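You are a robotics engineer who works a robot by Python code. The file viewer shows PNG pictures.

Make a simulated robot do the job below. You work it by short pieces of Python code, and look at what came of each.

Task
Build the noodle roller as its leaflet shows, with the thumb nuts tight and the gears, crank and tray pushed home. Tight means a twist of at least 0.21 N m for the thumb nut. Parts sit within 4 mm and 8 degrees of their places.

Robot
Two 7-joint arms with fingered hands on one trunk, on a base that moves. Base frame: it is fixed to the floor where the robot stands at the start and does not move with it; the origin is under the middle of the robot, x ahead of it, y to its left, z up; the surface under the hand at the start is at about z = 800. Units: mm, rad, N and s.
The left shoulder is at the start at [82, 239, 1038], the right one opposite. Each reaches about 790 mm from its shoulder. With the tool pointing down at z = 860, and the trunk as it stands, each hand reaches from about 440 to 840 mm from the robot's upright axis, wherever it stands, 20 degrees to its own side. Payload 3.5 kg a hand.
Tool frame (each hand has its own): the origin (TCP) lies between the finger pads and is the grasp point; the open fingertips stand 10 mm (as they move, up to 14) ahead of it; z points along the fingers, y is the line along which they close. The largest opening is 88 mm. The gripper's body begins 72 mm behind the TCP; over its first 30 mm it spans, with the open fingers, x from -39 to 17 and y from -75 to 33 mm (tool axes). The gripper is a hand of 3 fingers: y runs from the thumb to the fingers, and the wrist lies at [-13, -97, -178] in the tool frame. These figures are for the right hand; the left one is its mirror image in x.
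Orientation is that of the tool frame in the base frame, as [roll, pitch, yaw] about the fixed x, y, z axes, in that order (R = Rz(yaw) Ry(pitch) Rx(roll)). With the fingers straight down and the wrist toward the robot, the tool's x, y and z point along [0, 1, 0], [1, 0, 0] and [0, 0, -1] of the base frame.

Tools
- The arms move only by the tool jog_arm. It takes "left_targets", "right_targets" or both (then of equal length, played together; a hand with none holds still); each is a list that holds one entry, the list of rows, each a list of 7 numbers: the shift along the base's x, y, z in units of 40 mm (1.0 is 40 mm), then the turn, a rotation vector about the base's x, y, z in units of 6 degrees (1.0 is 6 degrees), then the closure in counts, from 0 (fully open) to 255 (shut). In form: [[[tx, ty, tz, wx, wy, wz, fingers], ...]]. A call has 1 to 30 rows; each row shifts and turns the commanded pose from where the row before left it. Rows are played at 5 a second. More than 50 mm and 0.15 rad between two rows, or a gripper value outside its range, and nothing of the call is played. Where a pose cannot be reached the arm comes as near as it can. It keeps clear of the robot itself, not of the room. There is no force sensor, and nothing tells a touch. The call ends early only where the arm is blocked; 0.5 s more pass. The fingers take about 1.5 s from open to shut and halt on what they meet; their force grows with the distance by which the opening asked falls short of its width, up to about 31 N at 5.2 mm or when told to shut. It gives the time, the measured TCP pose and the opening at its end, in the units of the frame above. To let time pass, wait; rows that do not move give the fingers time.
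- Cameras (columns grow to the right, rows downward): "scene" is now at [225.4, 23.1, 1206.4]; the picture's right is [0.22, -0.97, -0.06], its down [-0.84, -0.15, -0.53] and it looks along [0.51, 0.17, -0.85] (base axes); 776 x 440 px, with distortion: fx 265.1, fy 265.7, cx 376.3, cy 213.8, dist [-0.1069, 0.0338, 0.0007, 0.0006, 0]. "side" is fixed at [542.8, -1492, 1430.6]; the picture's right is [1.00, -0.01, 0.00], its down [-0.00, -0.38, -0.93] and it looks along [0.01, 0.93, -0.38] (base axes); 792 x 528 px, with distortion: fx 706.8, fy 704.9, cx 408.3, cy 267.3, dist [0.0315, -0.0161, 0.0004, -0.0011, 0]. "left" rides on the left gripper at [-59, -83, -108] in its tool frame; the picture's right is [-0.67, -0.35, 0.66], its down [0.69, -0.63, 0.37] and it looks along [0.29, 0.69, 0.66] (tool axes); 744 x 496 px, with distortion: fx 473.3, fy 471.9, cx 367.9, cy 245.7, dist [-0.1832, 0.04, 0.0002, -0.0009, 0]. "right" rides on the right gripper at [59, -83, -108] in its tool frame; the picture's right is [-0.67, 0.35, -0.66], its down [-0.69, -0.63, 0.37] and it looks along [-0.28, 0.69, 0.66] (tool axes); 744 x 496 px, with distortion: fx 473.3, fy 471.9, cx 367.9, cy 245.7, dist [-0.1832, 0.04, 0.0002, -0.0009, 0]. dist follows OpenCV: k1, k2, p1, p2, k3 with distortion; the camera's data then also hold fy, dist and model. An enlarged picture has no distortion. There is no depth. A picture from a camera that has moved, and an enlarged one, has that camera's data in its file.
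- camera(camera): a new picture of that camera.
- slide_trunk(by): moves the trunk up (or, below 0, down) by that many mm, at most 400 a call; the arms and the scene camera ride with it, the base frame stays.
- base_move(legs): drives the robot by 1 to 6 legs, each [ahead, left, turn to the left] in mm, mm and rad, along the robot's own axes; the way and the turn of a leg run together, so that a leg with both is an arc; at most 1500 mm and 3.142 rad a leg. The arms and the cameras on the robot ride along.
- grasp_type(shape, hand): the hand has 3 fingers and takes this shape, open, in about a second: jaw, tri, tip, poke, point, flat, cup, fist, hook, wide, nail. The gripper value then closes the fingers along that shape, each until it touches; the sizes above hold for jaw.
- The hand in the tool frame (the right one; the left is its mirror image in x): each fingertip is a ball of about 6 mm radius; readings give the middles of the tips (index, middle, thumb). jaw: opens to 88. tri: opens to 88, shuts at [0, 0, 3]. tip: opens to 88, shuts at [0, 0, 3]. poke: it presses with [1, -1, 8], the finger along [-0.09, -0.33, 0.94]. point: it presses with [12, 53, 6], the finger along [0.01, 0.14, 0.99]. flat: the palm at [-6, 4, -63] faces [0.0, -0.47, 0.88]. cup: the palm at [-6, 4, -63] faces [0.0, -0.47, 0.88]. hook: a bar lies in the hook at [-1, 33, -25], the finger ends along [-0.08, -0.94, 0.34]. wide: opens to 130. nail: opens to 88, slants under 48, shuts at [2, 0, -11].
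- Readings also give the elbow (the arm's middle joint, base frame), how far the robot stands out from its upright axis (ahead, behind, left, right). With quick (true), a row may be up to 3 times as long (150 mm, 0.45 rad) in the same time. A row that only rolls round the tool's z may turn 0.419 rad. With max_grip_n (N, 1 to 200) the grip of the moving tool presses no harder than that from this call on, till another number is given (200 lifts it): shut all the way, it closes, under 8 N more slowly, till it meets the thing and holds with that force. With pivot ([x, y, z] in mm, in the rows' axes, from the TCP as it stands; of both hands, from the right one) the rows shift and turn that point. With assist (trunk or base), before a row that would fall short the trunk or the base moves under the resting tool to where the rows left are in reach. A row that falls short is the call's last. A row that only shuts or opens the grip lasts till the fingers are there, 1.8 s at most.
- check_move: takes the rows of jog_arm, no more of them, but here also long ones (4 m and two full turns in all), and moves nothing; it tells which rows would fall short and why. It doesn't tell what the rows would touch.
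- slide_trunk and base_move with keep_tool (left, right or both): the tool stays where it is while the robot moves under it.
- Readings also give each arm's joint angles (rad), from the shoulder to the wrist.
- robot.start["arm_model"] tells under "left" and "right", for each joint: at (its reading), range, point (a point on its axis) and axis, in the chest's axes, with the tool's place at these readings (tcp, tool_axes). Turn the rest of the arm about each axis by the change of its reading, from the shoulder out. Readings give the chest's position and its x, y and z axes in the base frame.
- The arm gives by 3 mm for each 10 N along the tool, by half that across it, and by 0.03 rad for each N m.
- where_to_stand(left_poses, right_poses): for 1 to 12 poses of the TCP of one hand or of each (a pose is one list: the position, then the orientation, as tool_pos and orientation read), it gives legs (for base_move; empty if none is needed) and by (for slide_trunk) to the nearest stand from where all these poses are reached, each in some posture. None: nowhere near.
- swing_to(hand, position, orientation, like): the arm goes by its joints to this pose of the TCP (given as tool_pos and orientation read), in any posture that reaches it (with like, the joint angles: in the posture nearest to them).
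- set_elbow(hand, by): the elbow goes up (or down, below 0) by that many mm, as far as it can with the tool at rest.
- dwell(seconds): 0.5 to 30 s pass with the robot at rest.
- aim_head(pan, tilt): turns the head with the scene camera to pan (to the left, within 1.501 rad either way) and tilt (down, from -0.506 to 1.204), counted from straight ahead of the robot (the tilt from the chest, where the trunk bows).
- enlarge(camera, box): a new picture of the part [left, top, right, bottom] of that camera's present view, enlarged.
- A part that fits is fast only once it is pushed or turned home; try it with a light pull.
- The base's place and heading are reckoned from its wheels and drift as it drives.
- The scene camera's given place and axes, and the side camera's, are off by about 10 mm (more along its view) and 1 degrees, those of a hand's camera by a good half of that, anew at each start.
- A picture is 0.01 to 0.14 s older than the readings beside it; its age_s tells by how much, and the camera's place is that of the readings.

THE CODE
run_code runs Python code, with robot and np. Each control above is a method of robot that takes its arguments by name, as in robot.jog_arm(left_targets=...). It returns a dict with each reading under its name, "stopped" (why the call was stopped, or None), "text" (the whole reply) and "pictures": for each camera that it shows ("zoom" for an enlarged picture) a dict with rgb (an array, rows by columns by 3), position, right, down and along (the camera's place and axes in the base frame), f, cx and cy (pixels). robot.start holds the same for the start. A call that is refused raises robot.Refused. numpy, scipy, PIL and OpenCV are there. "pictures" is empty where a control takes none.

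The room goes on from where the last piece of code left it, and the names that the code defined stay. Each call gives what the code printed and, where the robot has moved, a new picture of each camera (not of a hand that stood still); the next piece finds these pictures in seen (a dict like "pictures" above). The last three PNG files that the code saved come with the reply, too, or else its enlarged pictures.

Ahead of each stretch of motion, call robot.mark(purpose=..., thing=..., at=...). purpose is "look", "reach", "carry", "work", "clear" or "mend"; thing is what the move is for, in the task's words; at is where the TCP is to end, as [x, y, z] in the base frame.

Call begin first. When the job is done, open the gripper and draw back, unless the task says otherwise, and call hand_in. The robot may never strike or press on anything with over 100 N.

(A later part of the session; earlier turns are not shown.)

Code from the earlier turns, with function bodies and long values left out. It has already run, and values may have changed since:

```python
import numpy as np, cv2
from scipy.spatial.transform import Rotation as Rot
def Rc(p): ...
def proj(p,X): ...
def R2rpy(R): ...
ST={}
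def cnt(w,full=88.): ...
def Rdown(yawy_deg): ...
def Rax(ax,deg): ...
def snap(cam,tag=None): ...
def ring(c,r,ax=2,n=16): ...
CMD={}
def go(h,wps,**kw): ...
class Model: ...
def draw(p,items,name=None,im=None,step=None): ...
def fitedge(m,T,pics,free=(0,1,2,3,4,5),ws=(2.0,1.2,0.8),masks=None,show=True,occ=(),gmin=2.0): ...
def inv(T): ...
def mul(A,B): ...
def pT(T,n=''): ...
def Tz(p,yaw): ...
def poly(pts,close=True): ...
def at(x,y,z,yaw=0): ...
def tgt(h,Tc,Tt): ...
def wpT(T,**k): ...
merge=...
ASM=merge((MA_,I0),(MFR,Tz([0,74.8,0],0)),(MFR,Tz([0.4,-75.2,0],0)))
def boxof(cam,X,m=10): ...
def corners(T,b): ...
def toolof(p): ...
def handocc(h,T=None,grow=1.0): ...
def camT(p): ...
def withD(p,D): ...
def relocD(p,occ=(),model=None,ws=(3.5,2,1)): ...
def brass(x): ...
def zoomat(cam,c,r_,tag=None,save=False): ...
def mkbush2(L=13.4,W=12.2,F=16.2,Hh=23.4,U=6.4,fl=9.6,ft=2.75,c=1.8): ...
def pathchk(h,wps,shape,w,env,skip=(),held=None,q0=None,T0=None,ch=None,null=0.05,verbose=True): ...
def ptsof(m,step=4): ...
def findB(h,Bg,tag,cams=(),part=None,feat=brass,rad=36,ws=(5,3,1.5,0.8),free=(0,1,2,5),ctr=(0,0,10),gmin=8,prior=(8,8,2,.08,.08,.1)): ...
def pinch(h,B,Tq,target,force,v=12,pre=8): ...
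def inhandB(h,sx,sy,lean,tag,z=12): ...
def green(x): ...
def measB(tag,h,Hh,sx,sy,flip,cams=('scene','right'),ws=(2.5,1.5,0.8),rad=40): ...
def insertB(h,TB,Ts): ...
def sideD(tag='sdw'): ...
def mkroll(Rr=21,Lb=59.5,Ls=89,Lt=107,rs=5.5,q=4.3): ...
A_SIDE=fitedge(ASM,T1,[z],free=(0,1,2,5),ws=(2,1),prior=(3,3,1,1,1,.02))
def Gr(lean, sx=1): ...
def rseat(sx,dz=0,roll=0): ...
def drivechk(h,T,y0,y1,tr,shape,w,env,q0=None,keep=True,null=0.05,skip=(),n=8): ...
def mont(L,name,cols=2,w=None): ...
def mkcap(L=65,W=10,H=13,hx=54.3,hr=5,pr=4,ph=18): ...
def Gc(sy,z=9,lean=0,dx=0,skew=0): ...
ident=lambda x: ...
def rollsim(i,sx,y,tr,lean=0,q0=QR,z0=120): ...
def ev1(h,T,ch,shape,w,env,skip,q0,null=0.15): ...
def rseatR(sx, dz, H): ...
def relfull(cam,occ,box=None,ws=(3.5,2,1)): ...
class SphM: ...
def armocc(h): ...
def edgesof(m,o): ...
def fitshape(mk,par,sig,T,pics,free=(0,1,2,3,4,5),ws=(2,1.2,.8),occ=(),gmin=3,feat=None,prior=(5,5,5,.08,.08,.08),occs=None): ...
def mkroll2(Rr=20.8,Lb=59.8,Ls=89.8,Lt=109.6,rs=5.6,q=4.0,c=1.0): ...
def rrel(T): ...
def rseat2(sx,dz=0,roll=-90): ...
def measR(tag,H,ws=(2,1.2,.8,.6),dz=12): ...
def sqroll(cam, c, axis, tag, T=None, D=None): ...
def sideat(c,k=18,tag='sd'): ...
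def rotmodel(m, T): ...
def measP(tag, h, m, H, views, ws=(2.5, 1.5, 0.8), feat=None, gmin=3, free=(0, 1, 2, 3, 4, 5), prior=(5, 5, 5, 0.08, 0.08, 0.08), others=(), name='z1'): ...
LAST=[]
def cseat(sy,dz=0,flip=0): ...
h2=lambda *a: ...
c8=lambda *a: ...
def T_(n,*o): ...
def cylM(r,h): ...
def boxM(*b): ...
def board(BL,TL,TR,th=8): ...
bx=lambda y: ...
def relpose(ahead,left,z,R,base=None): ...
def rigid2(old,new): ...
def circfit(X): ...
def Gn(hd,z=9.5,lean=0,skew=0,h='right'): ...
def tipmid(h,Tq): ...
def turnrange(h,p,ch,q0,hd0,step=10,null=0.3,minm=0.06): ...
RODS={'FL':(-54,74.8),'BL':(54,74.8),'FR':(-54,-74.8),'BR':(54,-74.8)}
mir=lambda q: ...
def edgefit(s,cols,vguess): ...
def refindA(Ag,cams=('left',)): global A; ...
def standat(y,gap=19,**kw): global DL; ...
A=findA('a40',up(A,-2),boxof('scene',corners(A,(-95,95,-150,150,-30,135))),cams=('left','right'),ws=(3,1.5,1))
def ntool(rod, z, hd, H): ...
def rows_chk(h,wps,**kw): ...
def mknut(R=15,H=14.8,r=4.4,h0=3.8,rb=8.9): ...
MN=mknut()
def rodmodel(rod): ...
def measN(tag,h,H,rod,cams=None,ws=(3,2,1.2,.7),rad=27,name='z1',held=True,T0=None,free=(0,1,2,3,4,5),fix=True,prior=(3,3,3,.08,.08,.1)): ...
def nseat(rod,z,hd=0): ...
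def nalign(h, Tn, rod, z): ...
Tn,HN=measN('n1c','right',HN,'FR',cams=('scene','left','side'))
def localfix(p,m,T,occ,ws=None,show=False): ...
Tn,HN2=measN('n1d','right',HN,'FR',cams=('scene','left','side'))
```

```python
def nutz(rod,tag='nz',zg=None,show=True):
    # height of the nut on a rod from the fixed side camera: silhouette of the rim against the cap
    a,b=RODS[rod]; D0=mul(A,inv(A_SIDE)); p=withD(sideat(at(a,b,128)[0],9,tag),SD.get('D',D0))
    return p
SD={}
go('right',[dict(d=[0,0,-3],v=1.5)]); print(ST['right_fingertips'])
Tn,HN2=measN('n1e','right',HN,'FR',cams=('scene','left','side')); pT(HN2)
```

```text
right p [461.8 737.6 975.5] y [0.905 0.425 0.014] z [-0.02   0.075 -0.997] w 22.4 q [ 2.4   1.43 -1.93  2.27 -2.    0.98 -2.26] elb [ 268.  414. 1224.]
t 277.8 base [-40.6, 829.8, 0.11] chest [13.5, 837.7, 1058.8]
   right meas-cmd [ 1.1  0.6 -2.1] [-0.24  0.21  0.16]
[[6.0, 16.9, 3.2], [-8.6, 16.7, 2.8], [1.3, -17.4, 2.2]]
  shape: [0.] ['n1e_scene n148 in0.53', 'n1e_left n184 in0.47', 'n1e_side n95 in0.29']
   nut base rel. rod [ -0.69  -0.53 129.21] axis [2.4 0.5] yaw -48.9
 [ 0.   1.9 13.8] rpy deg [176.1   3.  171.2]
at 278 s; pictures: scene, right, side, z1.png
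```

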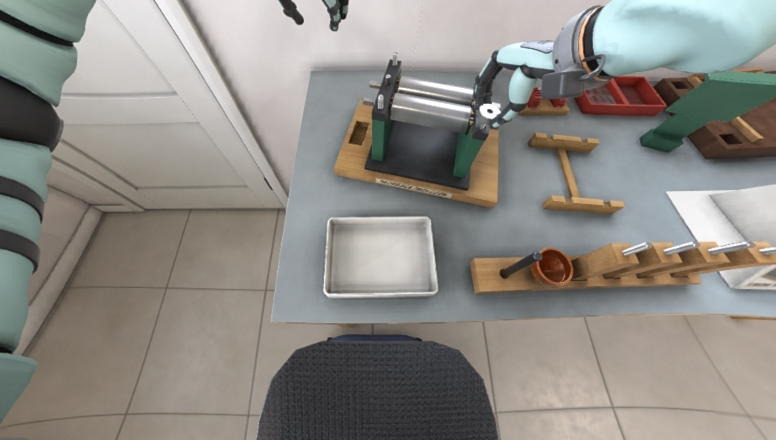

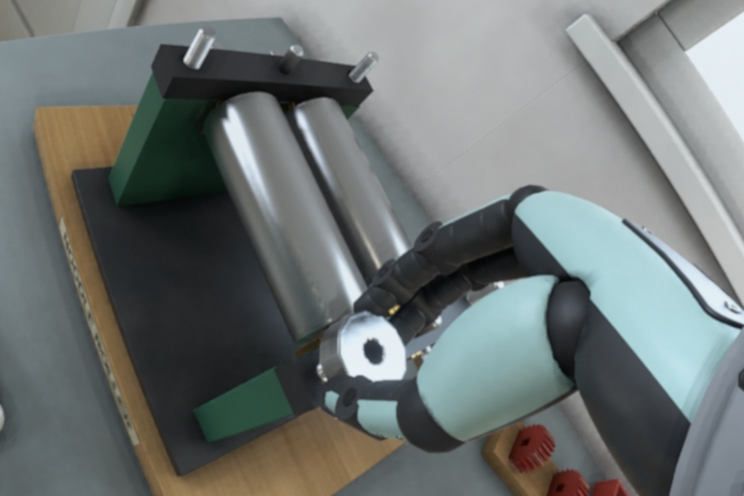

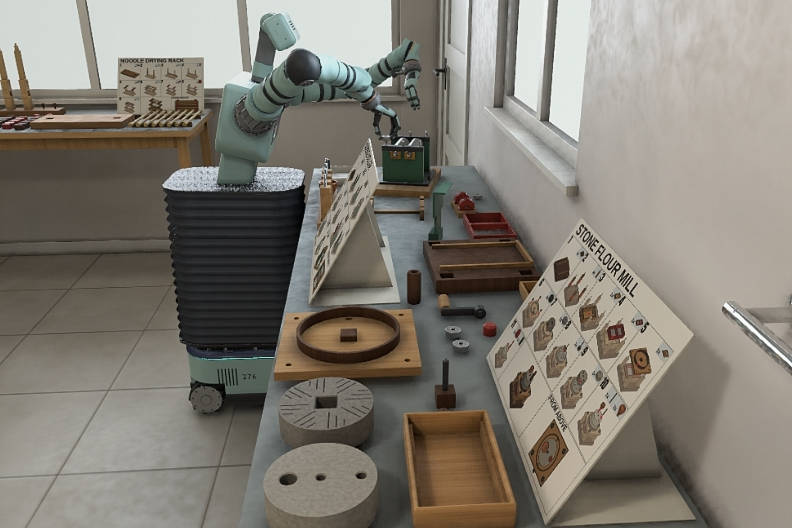

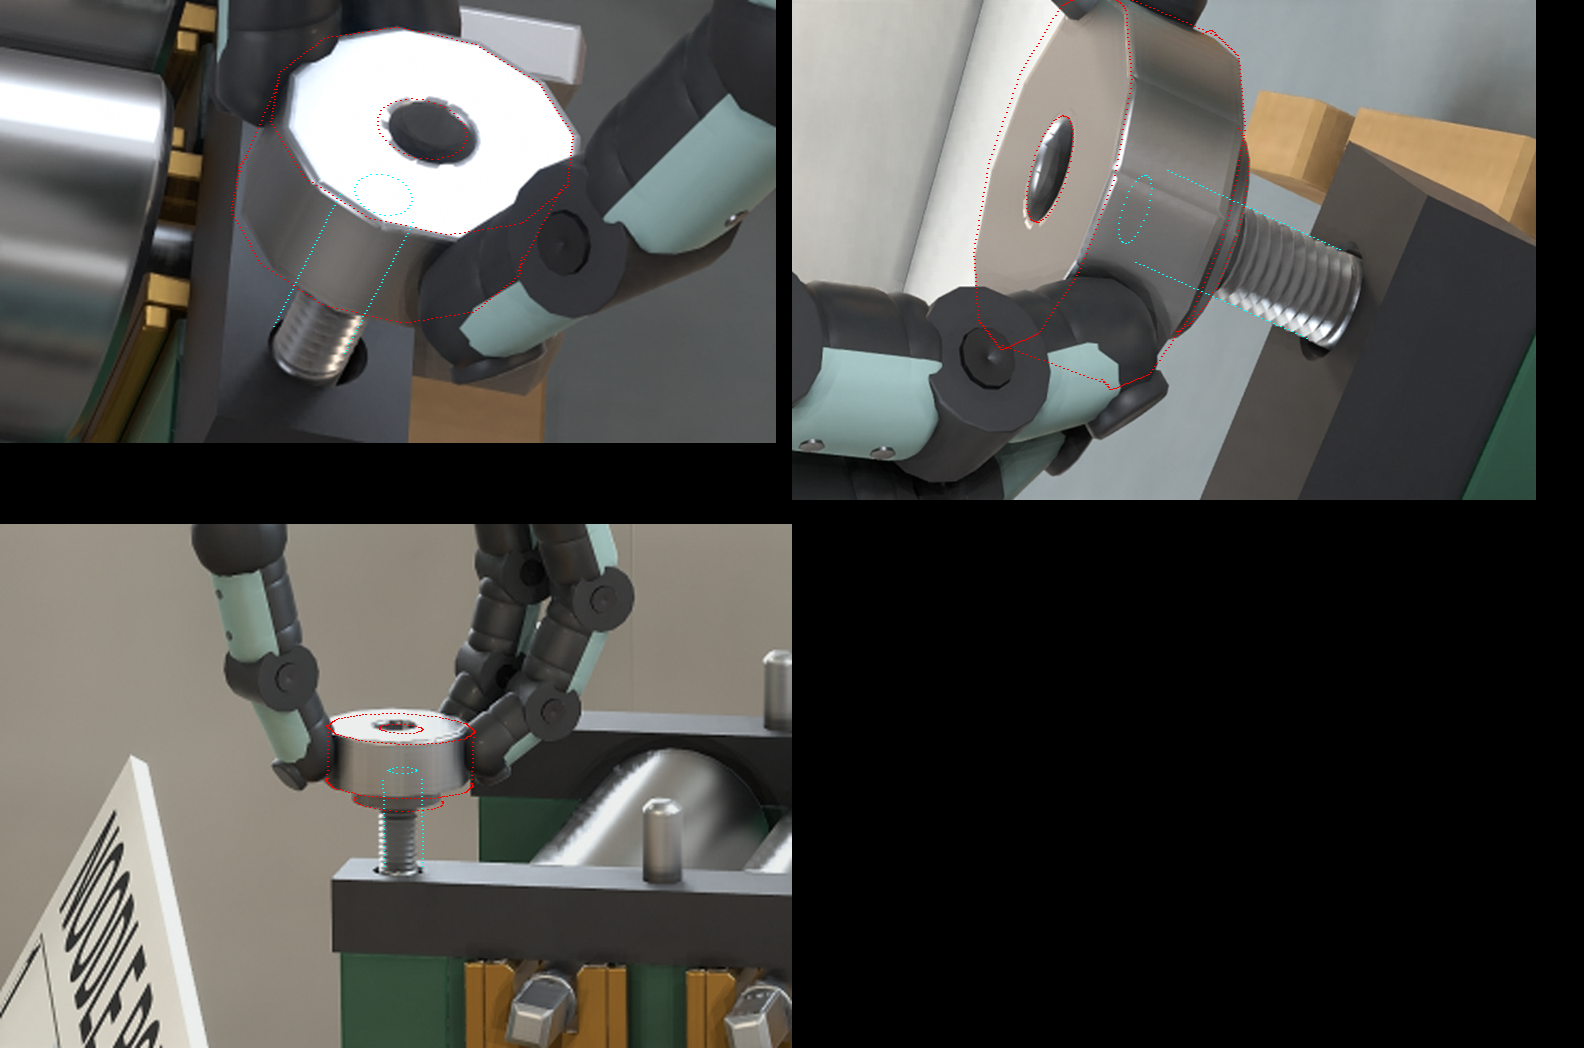

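```python
go('right',[dict(d=[0,0,-5],v=1.7)]); print(ST['right_fingertips'])
Tn,HN2=measN('n1f','right',HN,'FR',cams=('scene','left','side')); pT(HN2)
```

```text
right p [461.8 737.3 971.6] y [0.905 0.425 0.014] z [-0.02   0.075 -0.997] w 22.4 q [ 2.39  1.43 -1.93  2.28 -2.02  0.98 -2.24] elb [ 270.  416. 1222.]
t 278.8 base [-40.6, 829.7, 0.11] chest [13.6, 837.7, 1058.8]
   right meas-cmd [ 1.1  0.3 -1. ] [-0.24  0.21  0.16]
[[6.0, 16.9, 3.2], [-8.6, 16.7, 2.8], [1.3, -17.4, 2.2]]
  shape: [0.] ['n1f_scene n151 in0.44', 'n1f_left n174 in0.45', 'n1f_side n102 in0.42']
   nut base rel. rod [ -0.51  -1.17 124.39] axis [1.4 2.7] yaw -44.1
 [-0.8  1.6 13.8] rpy deg [175.    4.9 166.3]
at 279 s; pictures: scene, right, side, z1.png
```

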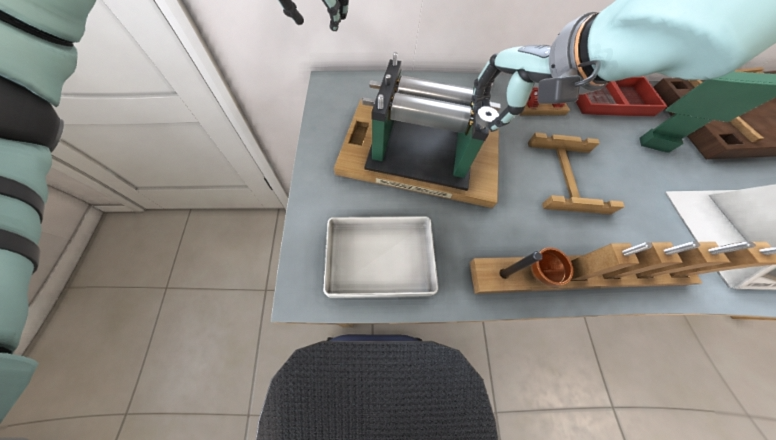

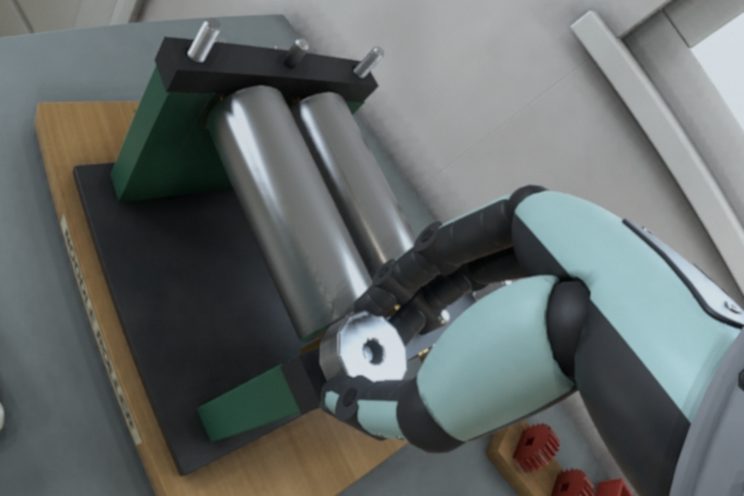

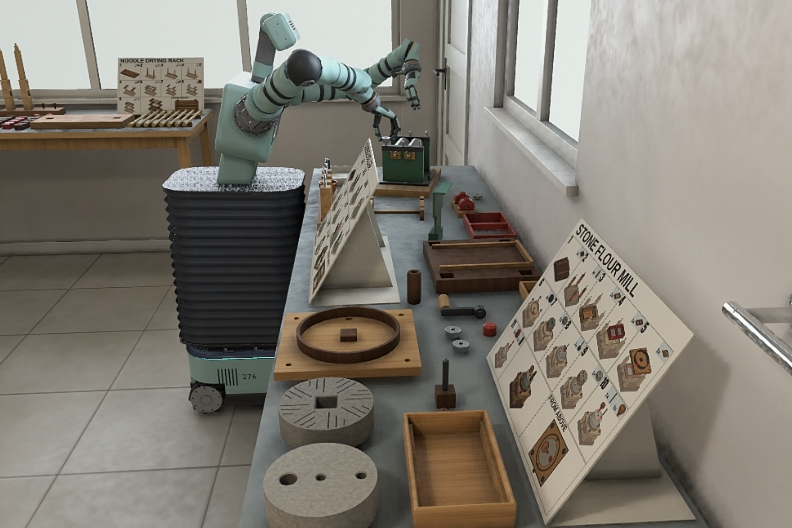

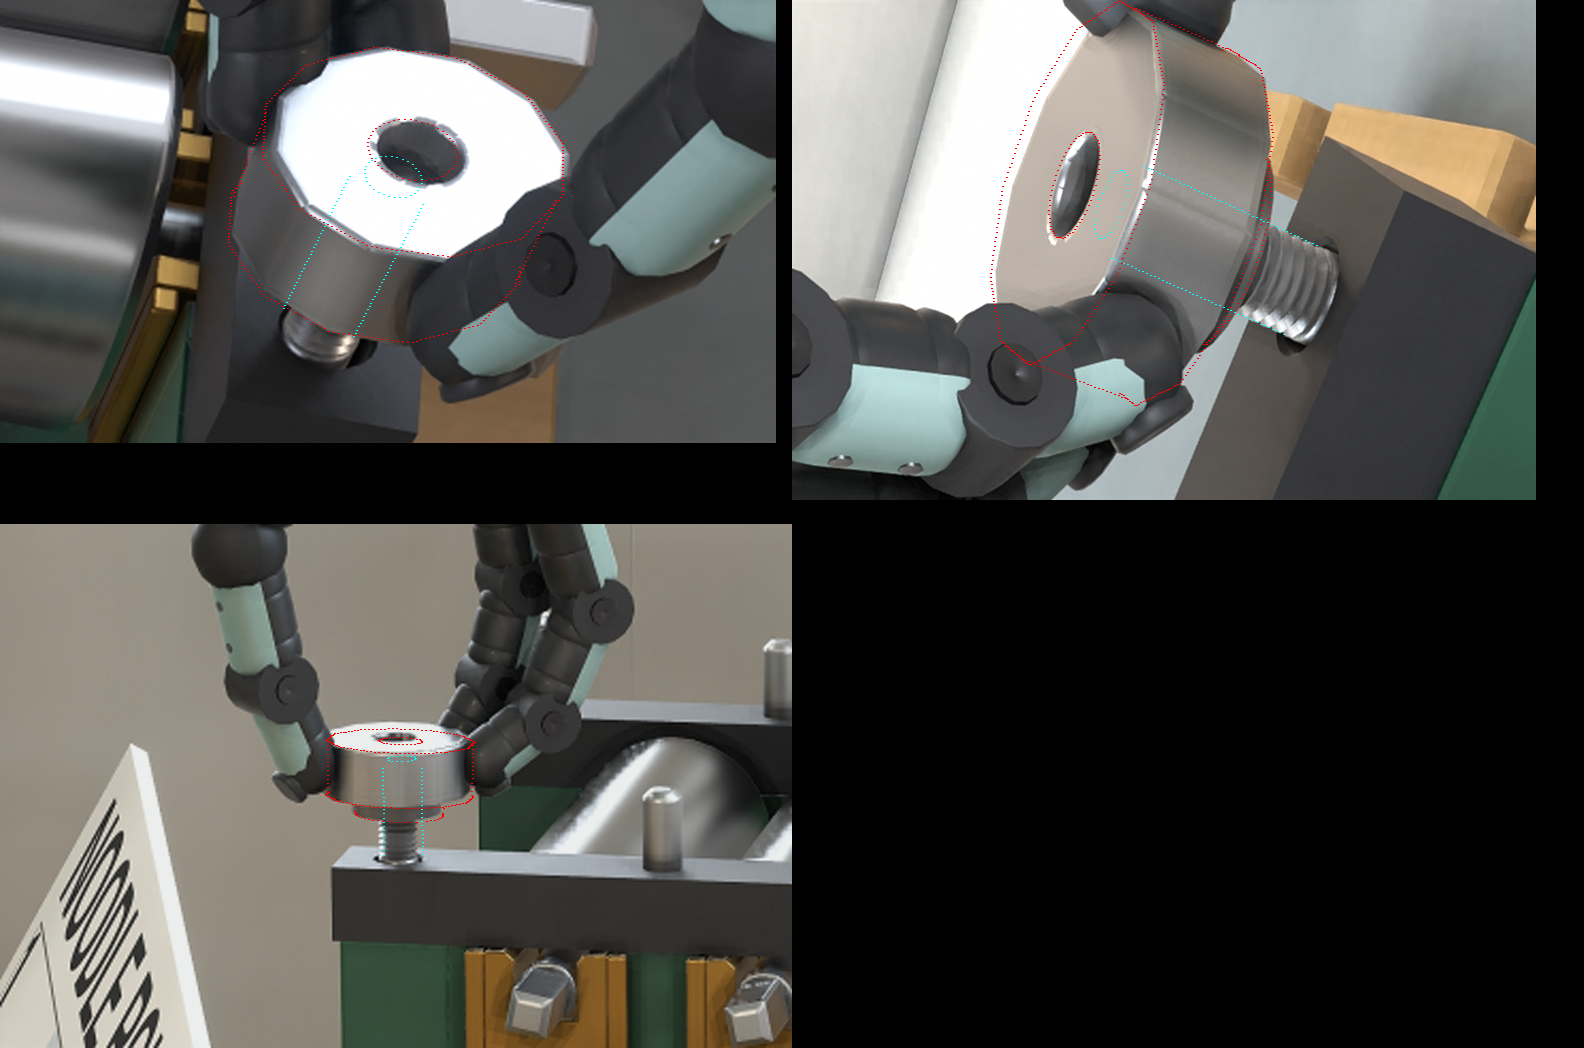

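```python
D0=mul(A,inv(A_SIDE)); pw=withD(sideat(at(0,-75,100)[0],30,'sw'),D0); Dq=relocD(pw,[armocc('left'),armocc('right'),(MN,Tn)],ws=(6,3.5,2,1,.7)); SD['rel']=mul(inv(A),mul(Dq,D0))
def nutz(rod,zg,tag='nz'):
    a,b=RODS[rod]; p=withD(sideat(at(a,b,124)[0],9,tag),mul(A,SD['rel'])); best=[]
    m=Model([],ring([0,0,3.8],14.8,2,36)+ring([0,0,14.8],14.8,2,36)+ring([0,0,0],8.9,2,24),[(2,(0,0,0),14.75,3.8,14.8),(2,(0,0,0),8.9,0,3.8)])
    g=cv2.GaussianBlur(p['rgb'].astype(np.float32),(0,0),1.2); gy=np.linalg.norm(cv2.Sobel(g,cv2.CV_32F,0,1),axis=2); T=nseat(rod,zg); X,Dd=m.samples((p['position']-T[0])@T[1],.5); X=X[(np.abs(Dd[:,2])<.5)&(np.abs(X[:,0])<9)]
    zs=np.arange(zg-5,zg+5,.05); sc=[]
    for z in zs:
        T=nseat(rod,z); uv=proj(p,X@T[1].T+T[0]).astype(np.float32); sc.append(np.minimum(cv2.remap(gy,uv[:,:1].copy(),uv[:,1:].copy(),cv2.INTER_LINEAR),60).mean())
    z=zs[np.argmax(sc)]; print('   nut z %.2f gap %.2f'%(z,z-115.3)); return z,draw(p,[(m,nseat(rod,z))])
z,im0=nutz('FR',124.4)
go('right',[dict(d=[0,0,-4],v=1.4)]); print(ST['right_fingertips'])
z,im=nutz('FR',z-2.5); mont([im0,im],'z1')
```

```text
nut z 124.85 gap 9.55
right p [460.9 738.5 966.9] y [0.905 0.425 0.014] z [-0.02   0.075 -0.997] w 22.4 q [ 2.38  1.42 -1.93  2.28 -2.04  0.97 -2.23] elb [ 272.  412. 1220.]
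t 279.8 base [-40.6, 829.8, 0.11] chest [13.5, 837.9, 1058.7]
   right meas-cmd [ 0.2  1.5 -1.7] [-0.24  0.21  0.16]
[[6.0, 16.9, 3.2], [-8.6, 16.7, 2.8], [1.3, -17.4, 2.2]]
   nut z 120.30 gap 5.00
at 280 s; pictures: scene, right, side, z1.png
```

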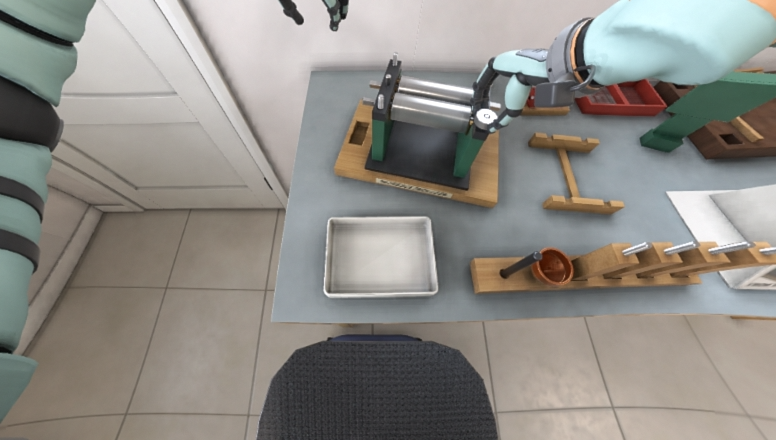

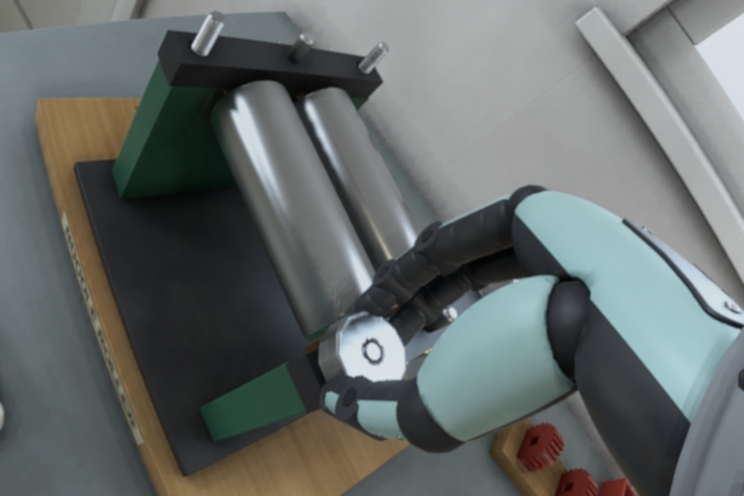

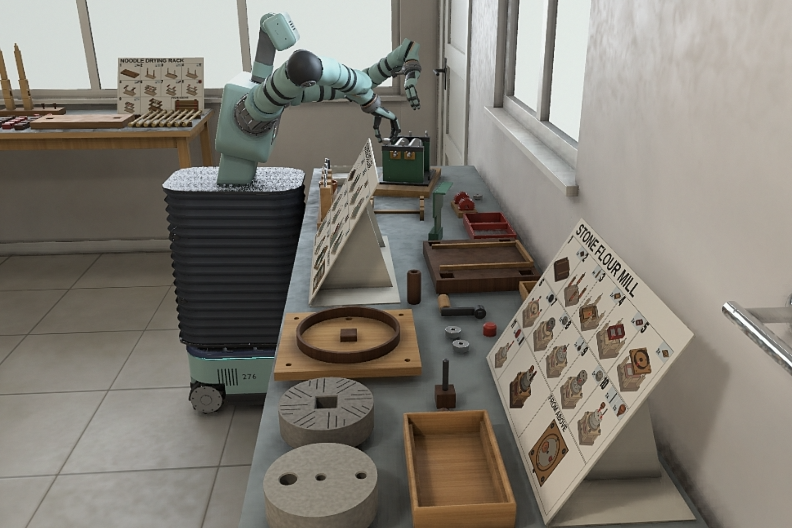

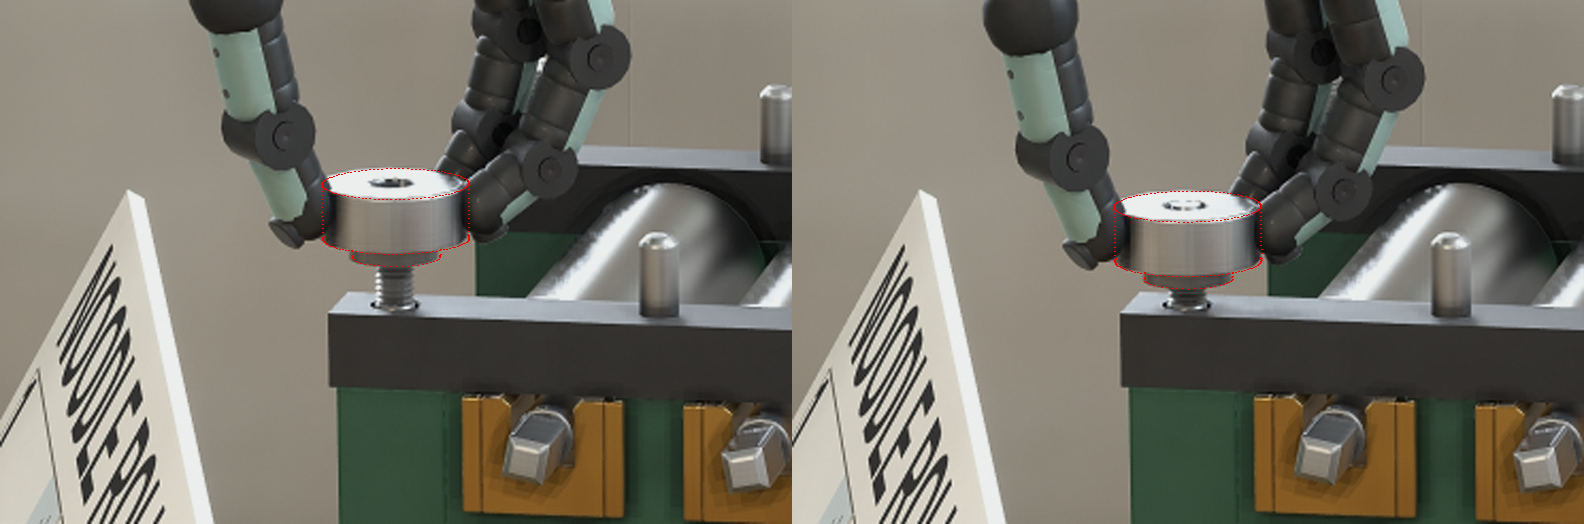

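```python
go('right',[dict(d=[0,0,-3.5],v=1.2)]); print(ST['right_fingertips'])
z,im2=nutz('FR',z-2); mont([im,im2],'z1')
```

```text
right p [460.5 738.4 965.7] y [0.904 0.427 0.016] z [-0.018  0.075 -0.997] w 22.8 q [ 2.37  1.42 -1.93  2.28 -2.05  0.96 -2.22] elb [ 268.  412. 1223.]
t 280.9 base [-40.6, 829.7, 0.11] chest [11.3, 838.2, 1059.5]
   right meas-cmd [-0.2  1.4  0.6] [-0.24  0.08  0.26]
[[5.1, 16.8, 3.1], [-8.6, 16.7, 2.8], [1.3, -17.4, 2.2]]
   nut z 120.25 gap 4.95
at 281 s; pictures: scene, side, z1.png
```

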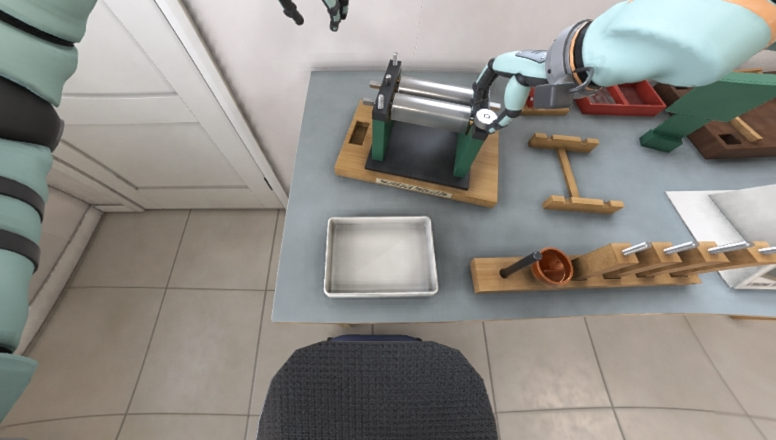

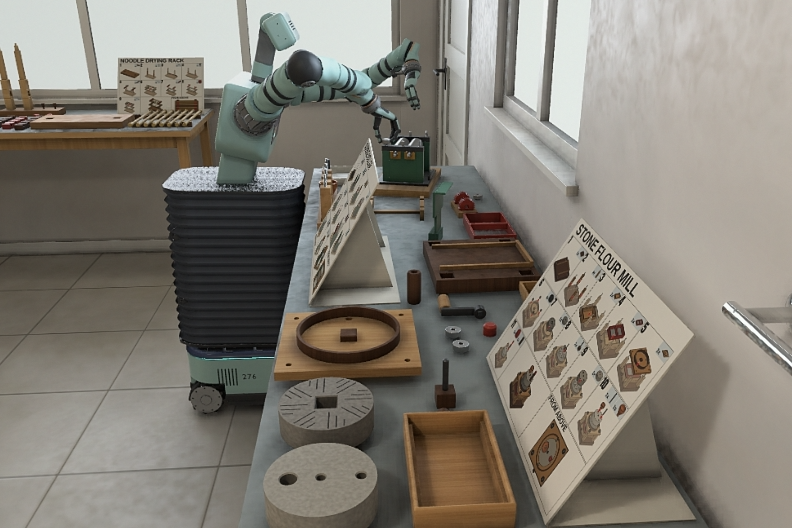

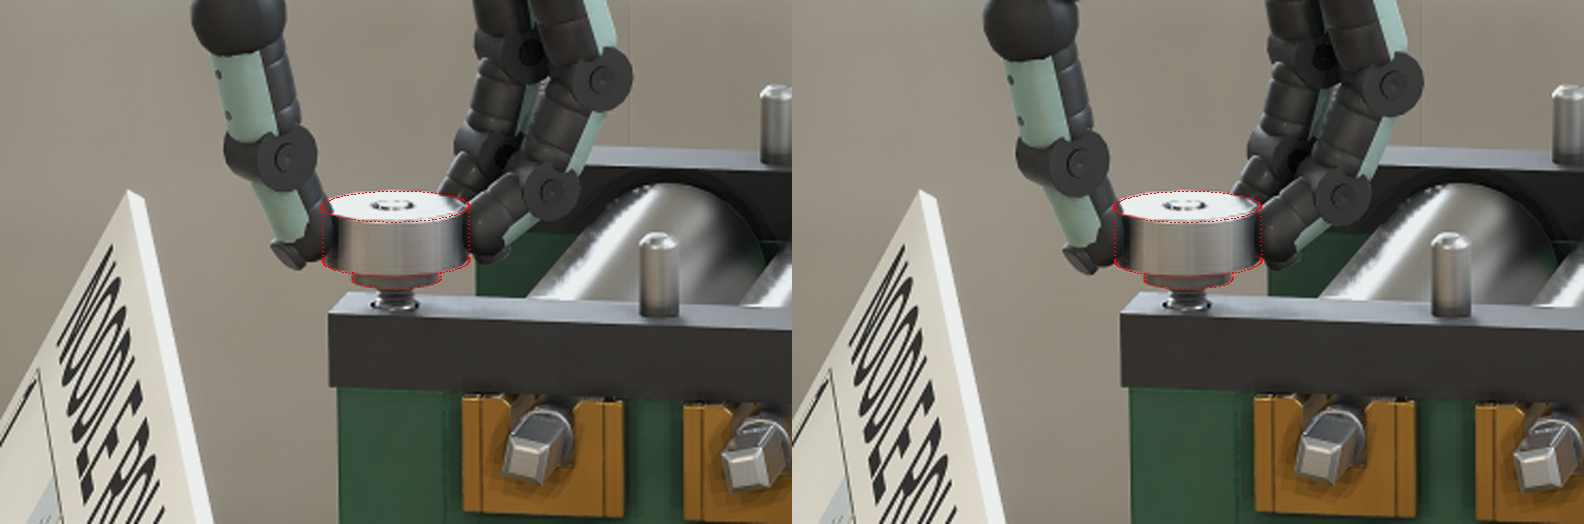

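```python
def arc(h,c,deg,dz=0,step=0.148,g=None,T0=None):
    p,R=T0 or CMD[h]; n=int(np.ceil(abs(np.radians(deg))/step)); out=[]
    for k in range(1,n+1):
        Q=Rax([0,0,1],deg*k/n); w=dict(p=c+Q@(p-c)+[0,0,dz*k/n],R=Q@R,w=0.46,v=140)
        if g is not None: w['g']=g; w['gnow']=True
        out.append(w)
    return out
HN=(np.array([0.3,2.1,13.6]),HN[1]); cN=mul(CMD['right'],HN)[0]; print(cN,nseat('FR',120)[0])
wps=arc('right',cN,-150)
if rows_chk('right',wps):
    robot.mark(purpose='work',thing='thumb nut',at=[float(x) for x in wps[-1]['p']])
    go('right',wps); print(ST['right_fingertips'])
    z,im3=nutz('FR',z-1.5); mont([im2,im3],'z1')
```

```text
[462.226 739.265 951.582] [460.076 737.205 953.642]
18 rows: every row is in reach
right fingertips at the last pose, as now bent (base frame): [[457.0, 726.0, 962.0], [445.0, 734.0, 960.0], [474.0, 757.0, 962.0]]
right p [462.2 740.  964.4] y [-0.573 -0.819  0.024] z [ 0.052 -0.065 -0.997] w 23.4 q [ 2.35  0.72 -1.97  1.53 -1.78  2.37 -0.71] elb [ 354.  602. 1235.]
t 284.9 base [-40.6, 829.7, 0.11] chest [14.2, 835.7, 1059.8]
   right meas-cmd [-0.2 -2.  -0.7] [-0.26  0.13  0.05]
[[4.7, 18.6, 3.0], [-10.4, 17.4, 2.9], [1.9, -16.5, 1.7]]
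   nut z 119.85 gap 4.55
at 285 s; pictures: scene, right, side, z1.png
```

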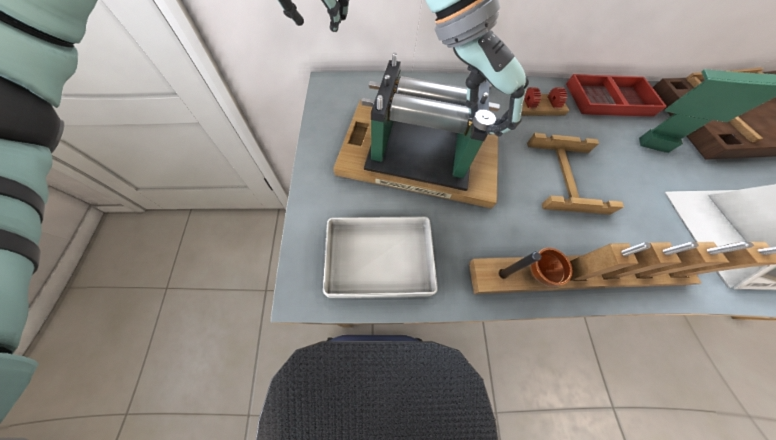

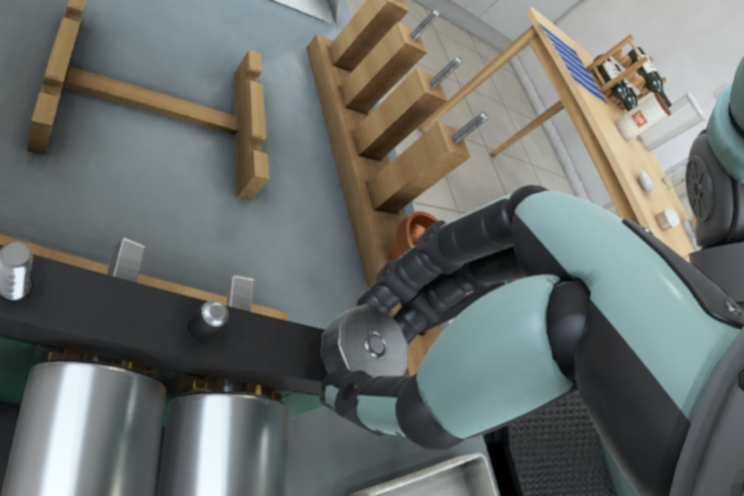

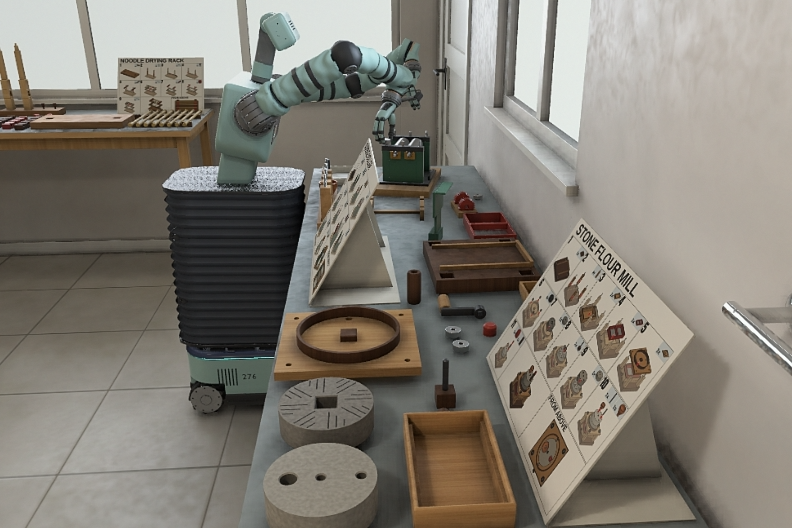

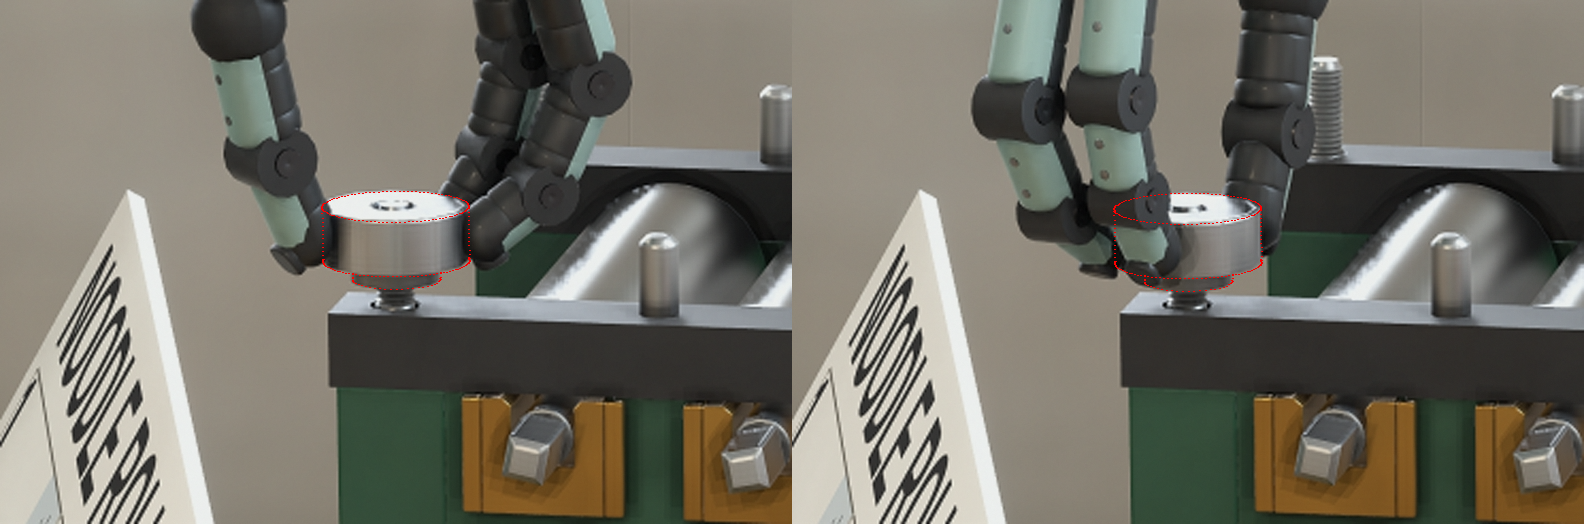

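```python
wps=arc('right',cN,-152)
if rows_chk('right',wps):
    go('right',wps); print(ST['right_fingertips'])
    z,im4=nutz('FR',z-.5); mont([im3,im4],'z1')
    print(ST['text'] if 'text' in ST else [ (k,v) for k,v in ST.items() if 'allow' in k])
```

```text
18 rows: every row is in reach
right fingertips at the last pose, as now bent (base frame): [[460.0, 757.0, 962.0], [475.0, 753.0, 960.0], [459.0, 722.0, 962.0]]
right p [461.  737.7 964.3] y [0.112 0.994 0.02 ] z [-0.076  0.028 -0.997] w 22.6 q [ 1.89  1.4  -1.46  1.92 -1.19  1.1   2.28] elb [ 299.  406. 1156.]
t 288.9 base [-40.5, 829.8, 0.11] chest [10.7, 837.3, 1059.3]
   right meas-cmd [-2.3  0.9 -0.8] [ 0.05 -0.02  0.57]
[[5.3, 16.8, 3.6], [-8.5, 16.4, 1.8], [-0.7, -17.7, 2.8]]
   nut z 116.15 gap 0.85
[("right joints allow a turn about the tool's z of", [0.349, -5.585]), ("left joints allow a turn about the tool's z of", [0.873, -2.618])]
at 289 s; pictures: scene, right, side, z1.png
```

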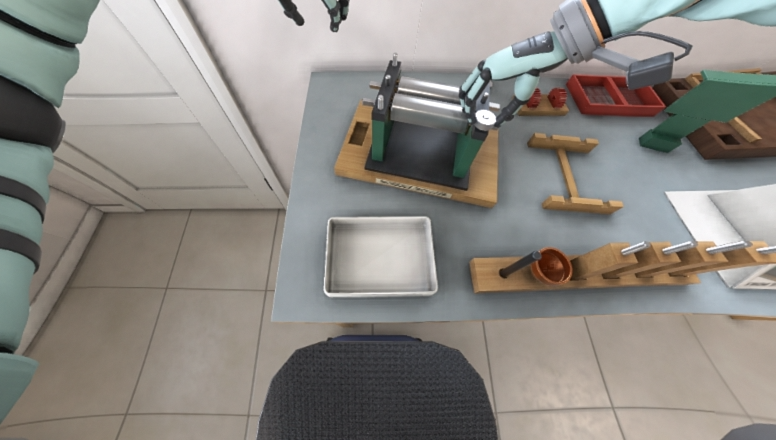

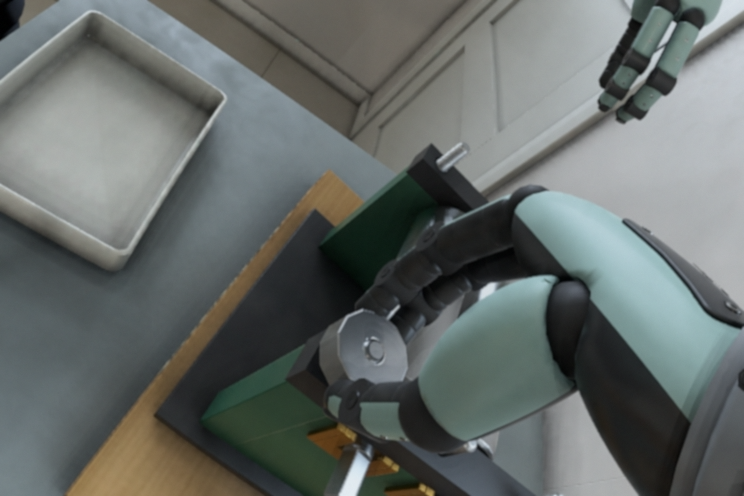

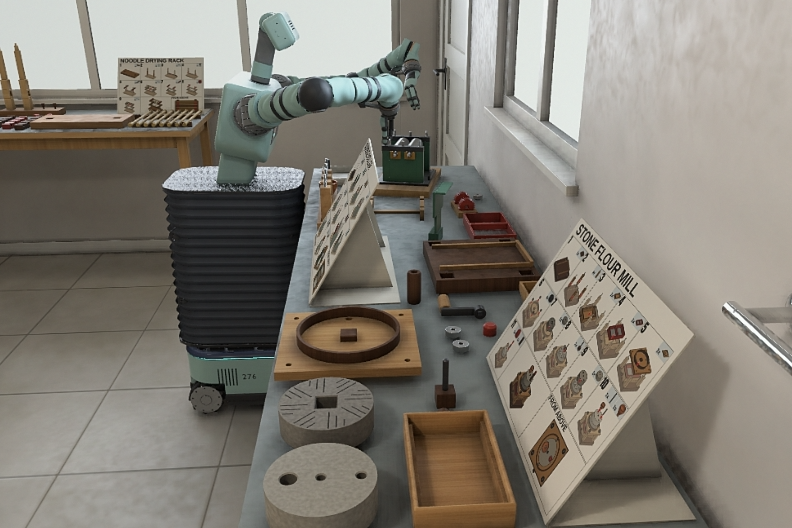

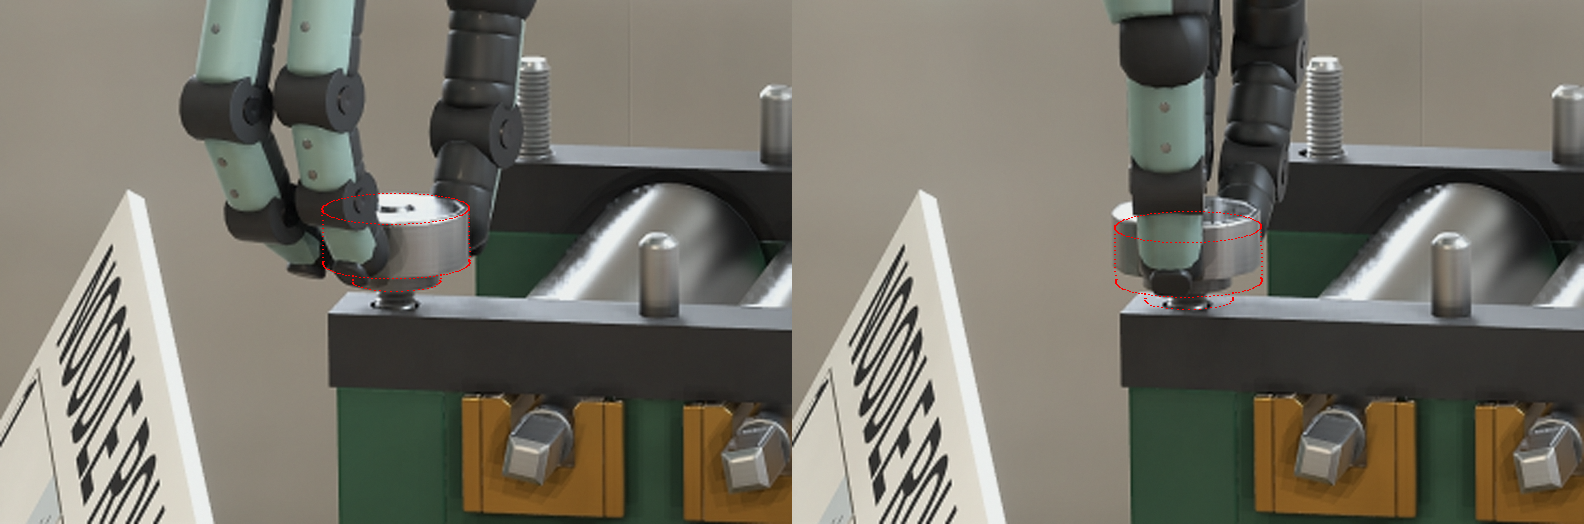

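```python
def nutz(rod,zg,tag='nz',rng=1.6):
    a,b=RODS[rod]; p=withD(sideat(at(a,b,124)[0],9,tag),mul(A,SD['rel']))
    m=Model([],ring([0,0,3.8],14.8,2,36)+ring([0,0,14.8],14.8,2,36)+ring([0,0,0],8.9,2,24),[(2,(0,0,0),14.75,3.8,14.8),(2,(0,0,0),8.9,0,3.8)])
    g=cv2.GaussianBlur(p['rgb'].astype(np.float32),(0,0),1.2); gy=np.linalg.norm(cv2.Sobel(g,cv2.CV_32F,0,1),axis=2); T=nseat(rod,zg); X,Dd=m.samples((p['position']-T[0])@T[1],.5); X=X[(np.abs(Dd[:,2])<.5)&(np.abs(X[:,0])<13)]
    zs=np.arange(zg-rng,zg+rng,.05); sc=[]
    for z in zs:
        T=nseat(rod,z); uv=proj(p,X@T[1].T+T[0]).astype(np.float32); sc.append(np.minimum(cv2.remap(gy,uv[:,:1].copy(),uv[:,1:].copy(),cv2.INTER_LINEAR),60).mean())
    z=zs[np.argmax(sc)]; print('   nut z %.2f gap %.2f'%(z,z-115.3)); return z,draw(p,[(m,nseat(rod,z))])
c0=np.array([461.2,738.3]); ZOFF=848.95; z=119.2
go('right',[dict(g=cnt(44),gnow=True)])
def turnto(h,p,hd0,hd1,step=0.4,lift=None):
    n=int(np.ceil(abs(np.radians(hd1-hd0))/step)); return [dict(p=p,R=Rdown(hd0+(hd1-hd0)*k/n),w=0.46,v=140) for k in range(1,n+1)]
wps=turnto('right',np.r_[c0,z+ZOFF],83,390,0.36)
if rows_chk('right',wps):
    go('right',wps,quick=True)
    z,im=nutz('FR',z); Tq=toolof(snap('right')); Tn,_=measN('n1g','right',HN,'FR',cams=('scene','left','side'),held=False,T0=nseat('FR',z,0),free=(2,5),prior=(1,1,1,.1,.1,.5),name='z2'); im.save('z1.png')
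    print('nut in tool',mul(inv(LAST[1][1]),Tn)[0].round(1))
```

```text
right p [462.7 738.  963.6] y [0.113 0.993 0.023] z [-0.077  0.031 -0.997] w 42.8 q [ 1.89  1.4  -1.46  1.92 -1.19  1.09  2.28] elb [ 299.  404. 1156.]
t 290.2 base [-40.5, 829.7, 0.11] chest [13.1, 836.3, 1059.8]
   right meas-cmd [-0.6  1.2 -1.5] [0.23 0.02 0.5 ]
15 rows: every row is in reach
right fingertips at the last pose, as now bent (base frame): [[482.0, 757.0, 964.0], [490.0, 745.0, 964.0], [436.0, 724.0, 964.0]]
right p [460.3 737.1 967.1] y [0.864 0.504 0.004] z [ 0.009 -0.008 -1.   ] w 43.8 q [ 2.33  1.4  -1.88  2.27 -2.05  1.02 -2.35] elb [ 278.  424. 1224.]
t 293.7 base [-40.6, 829.7, 0.11] chest [10.7, 836.6, 1062.2]
   right meas-cmd [-0.9 -1.2 -1.1] [-0.44 -0.49  0.26]
   nut z 119.35 gap 4.05
  shape: [0.] ['n1g_scene n246 in0.35', 'n1g_left n266 in0.61', 'n1g_side n190 in0.48']
   nut base rel. rod [  0.     0.   119.25] axis [0. 0.] yaw 7.5
nut in tool [ 0.6  2.2 14.9]
at 294 s; pictures: scene, right, side, z2.png, z1.png
```

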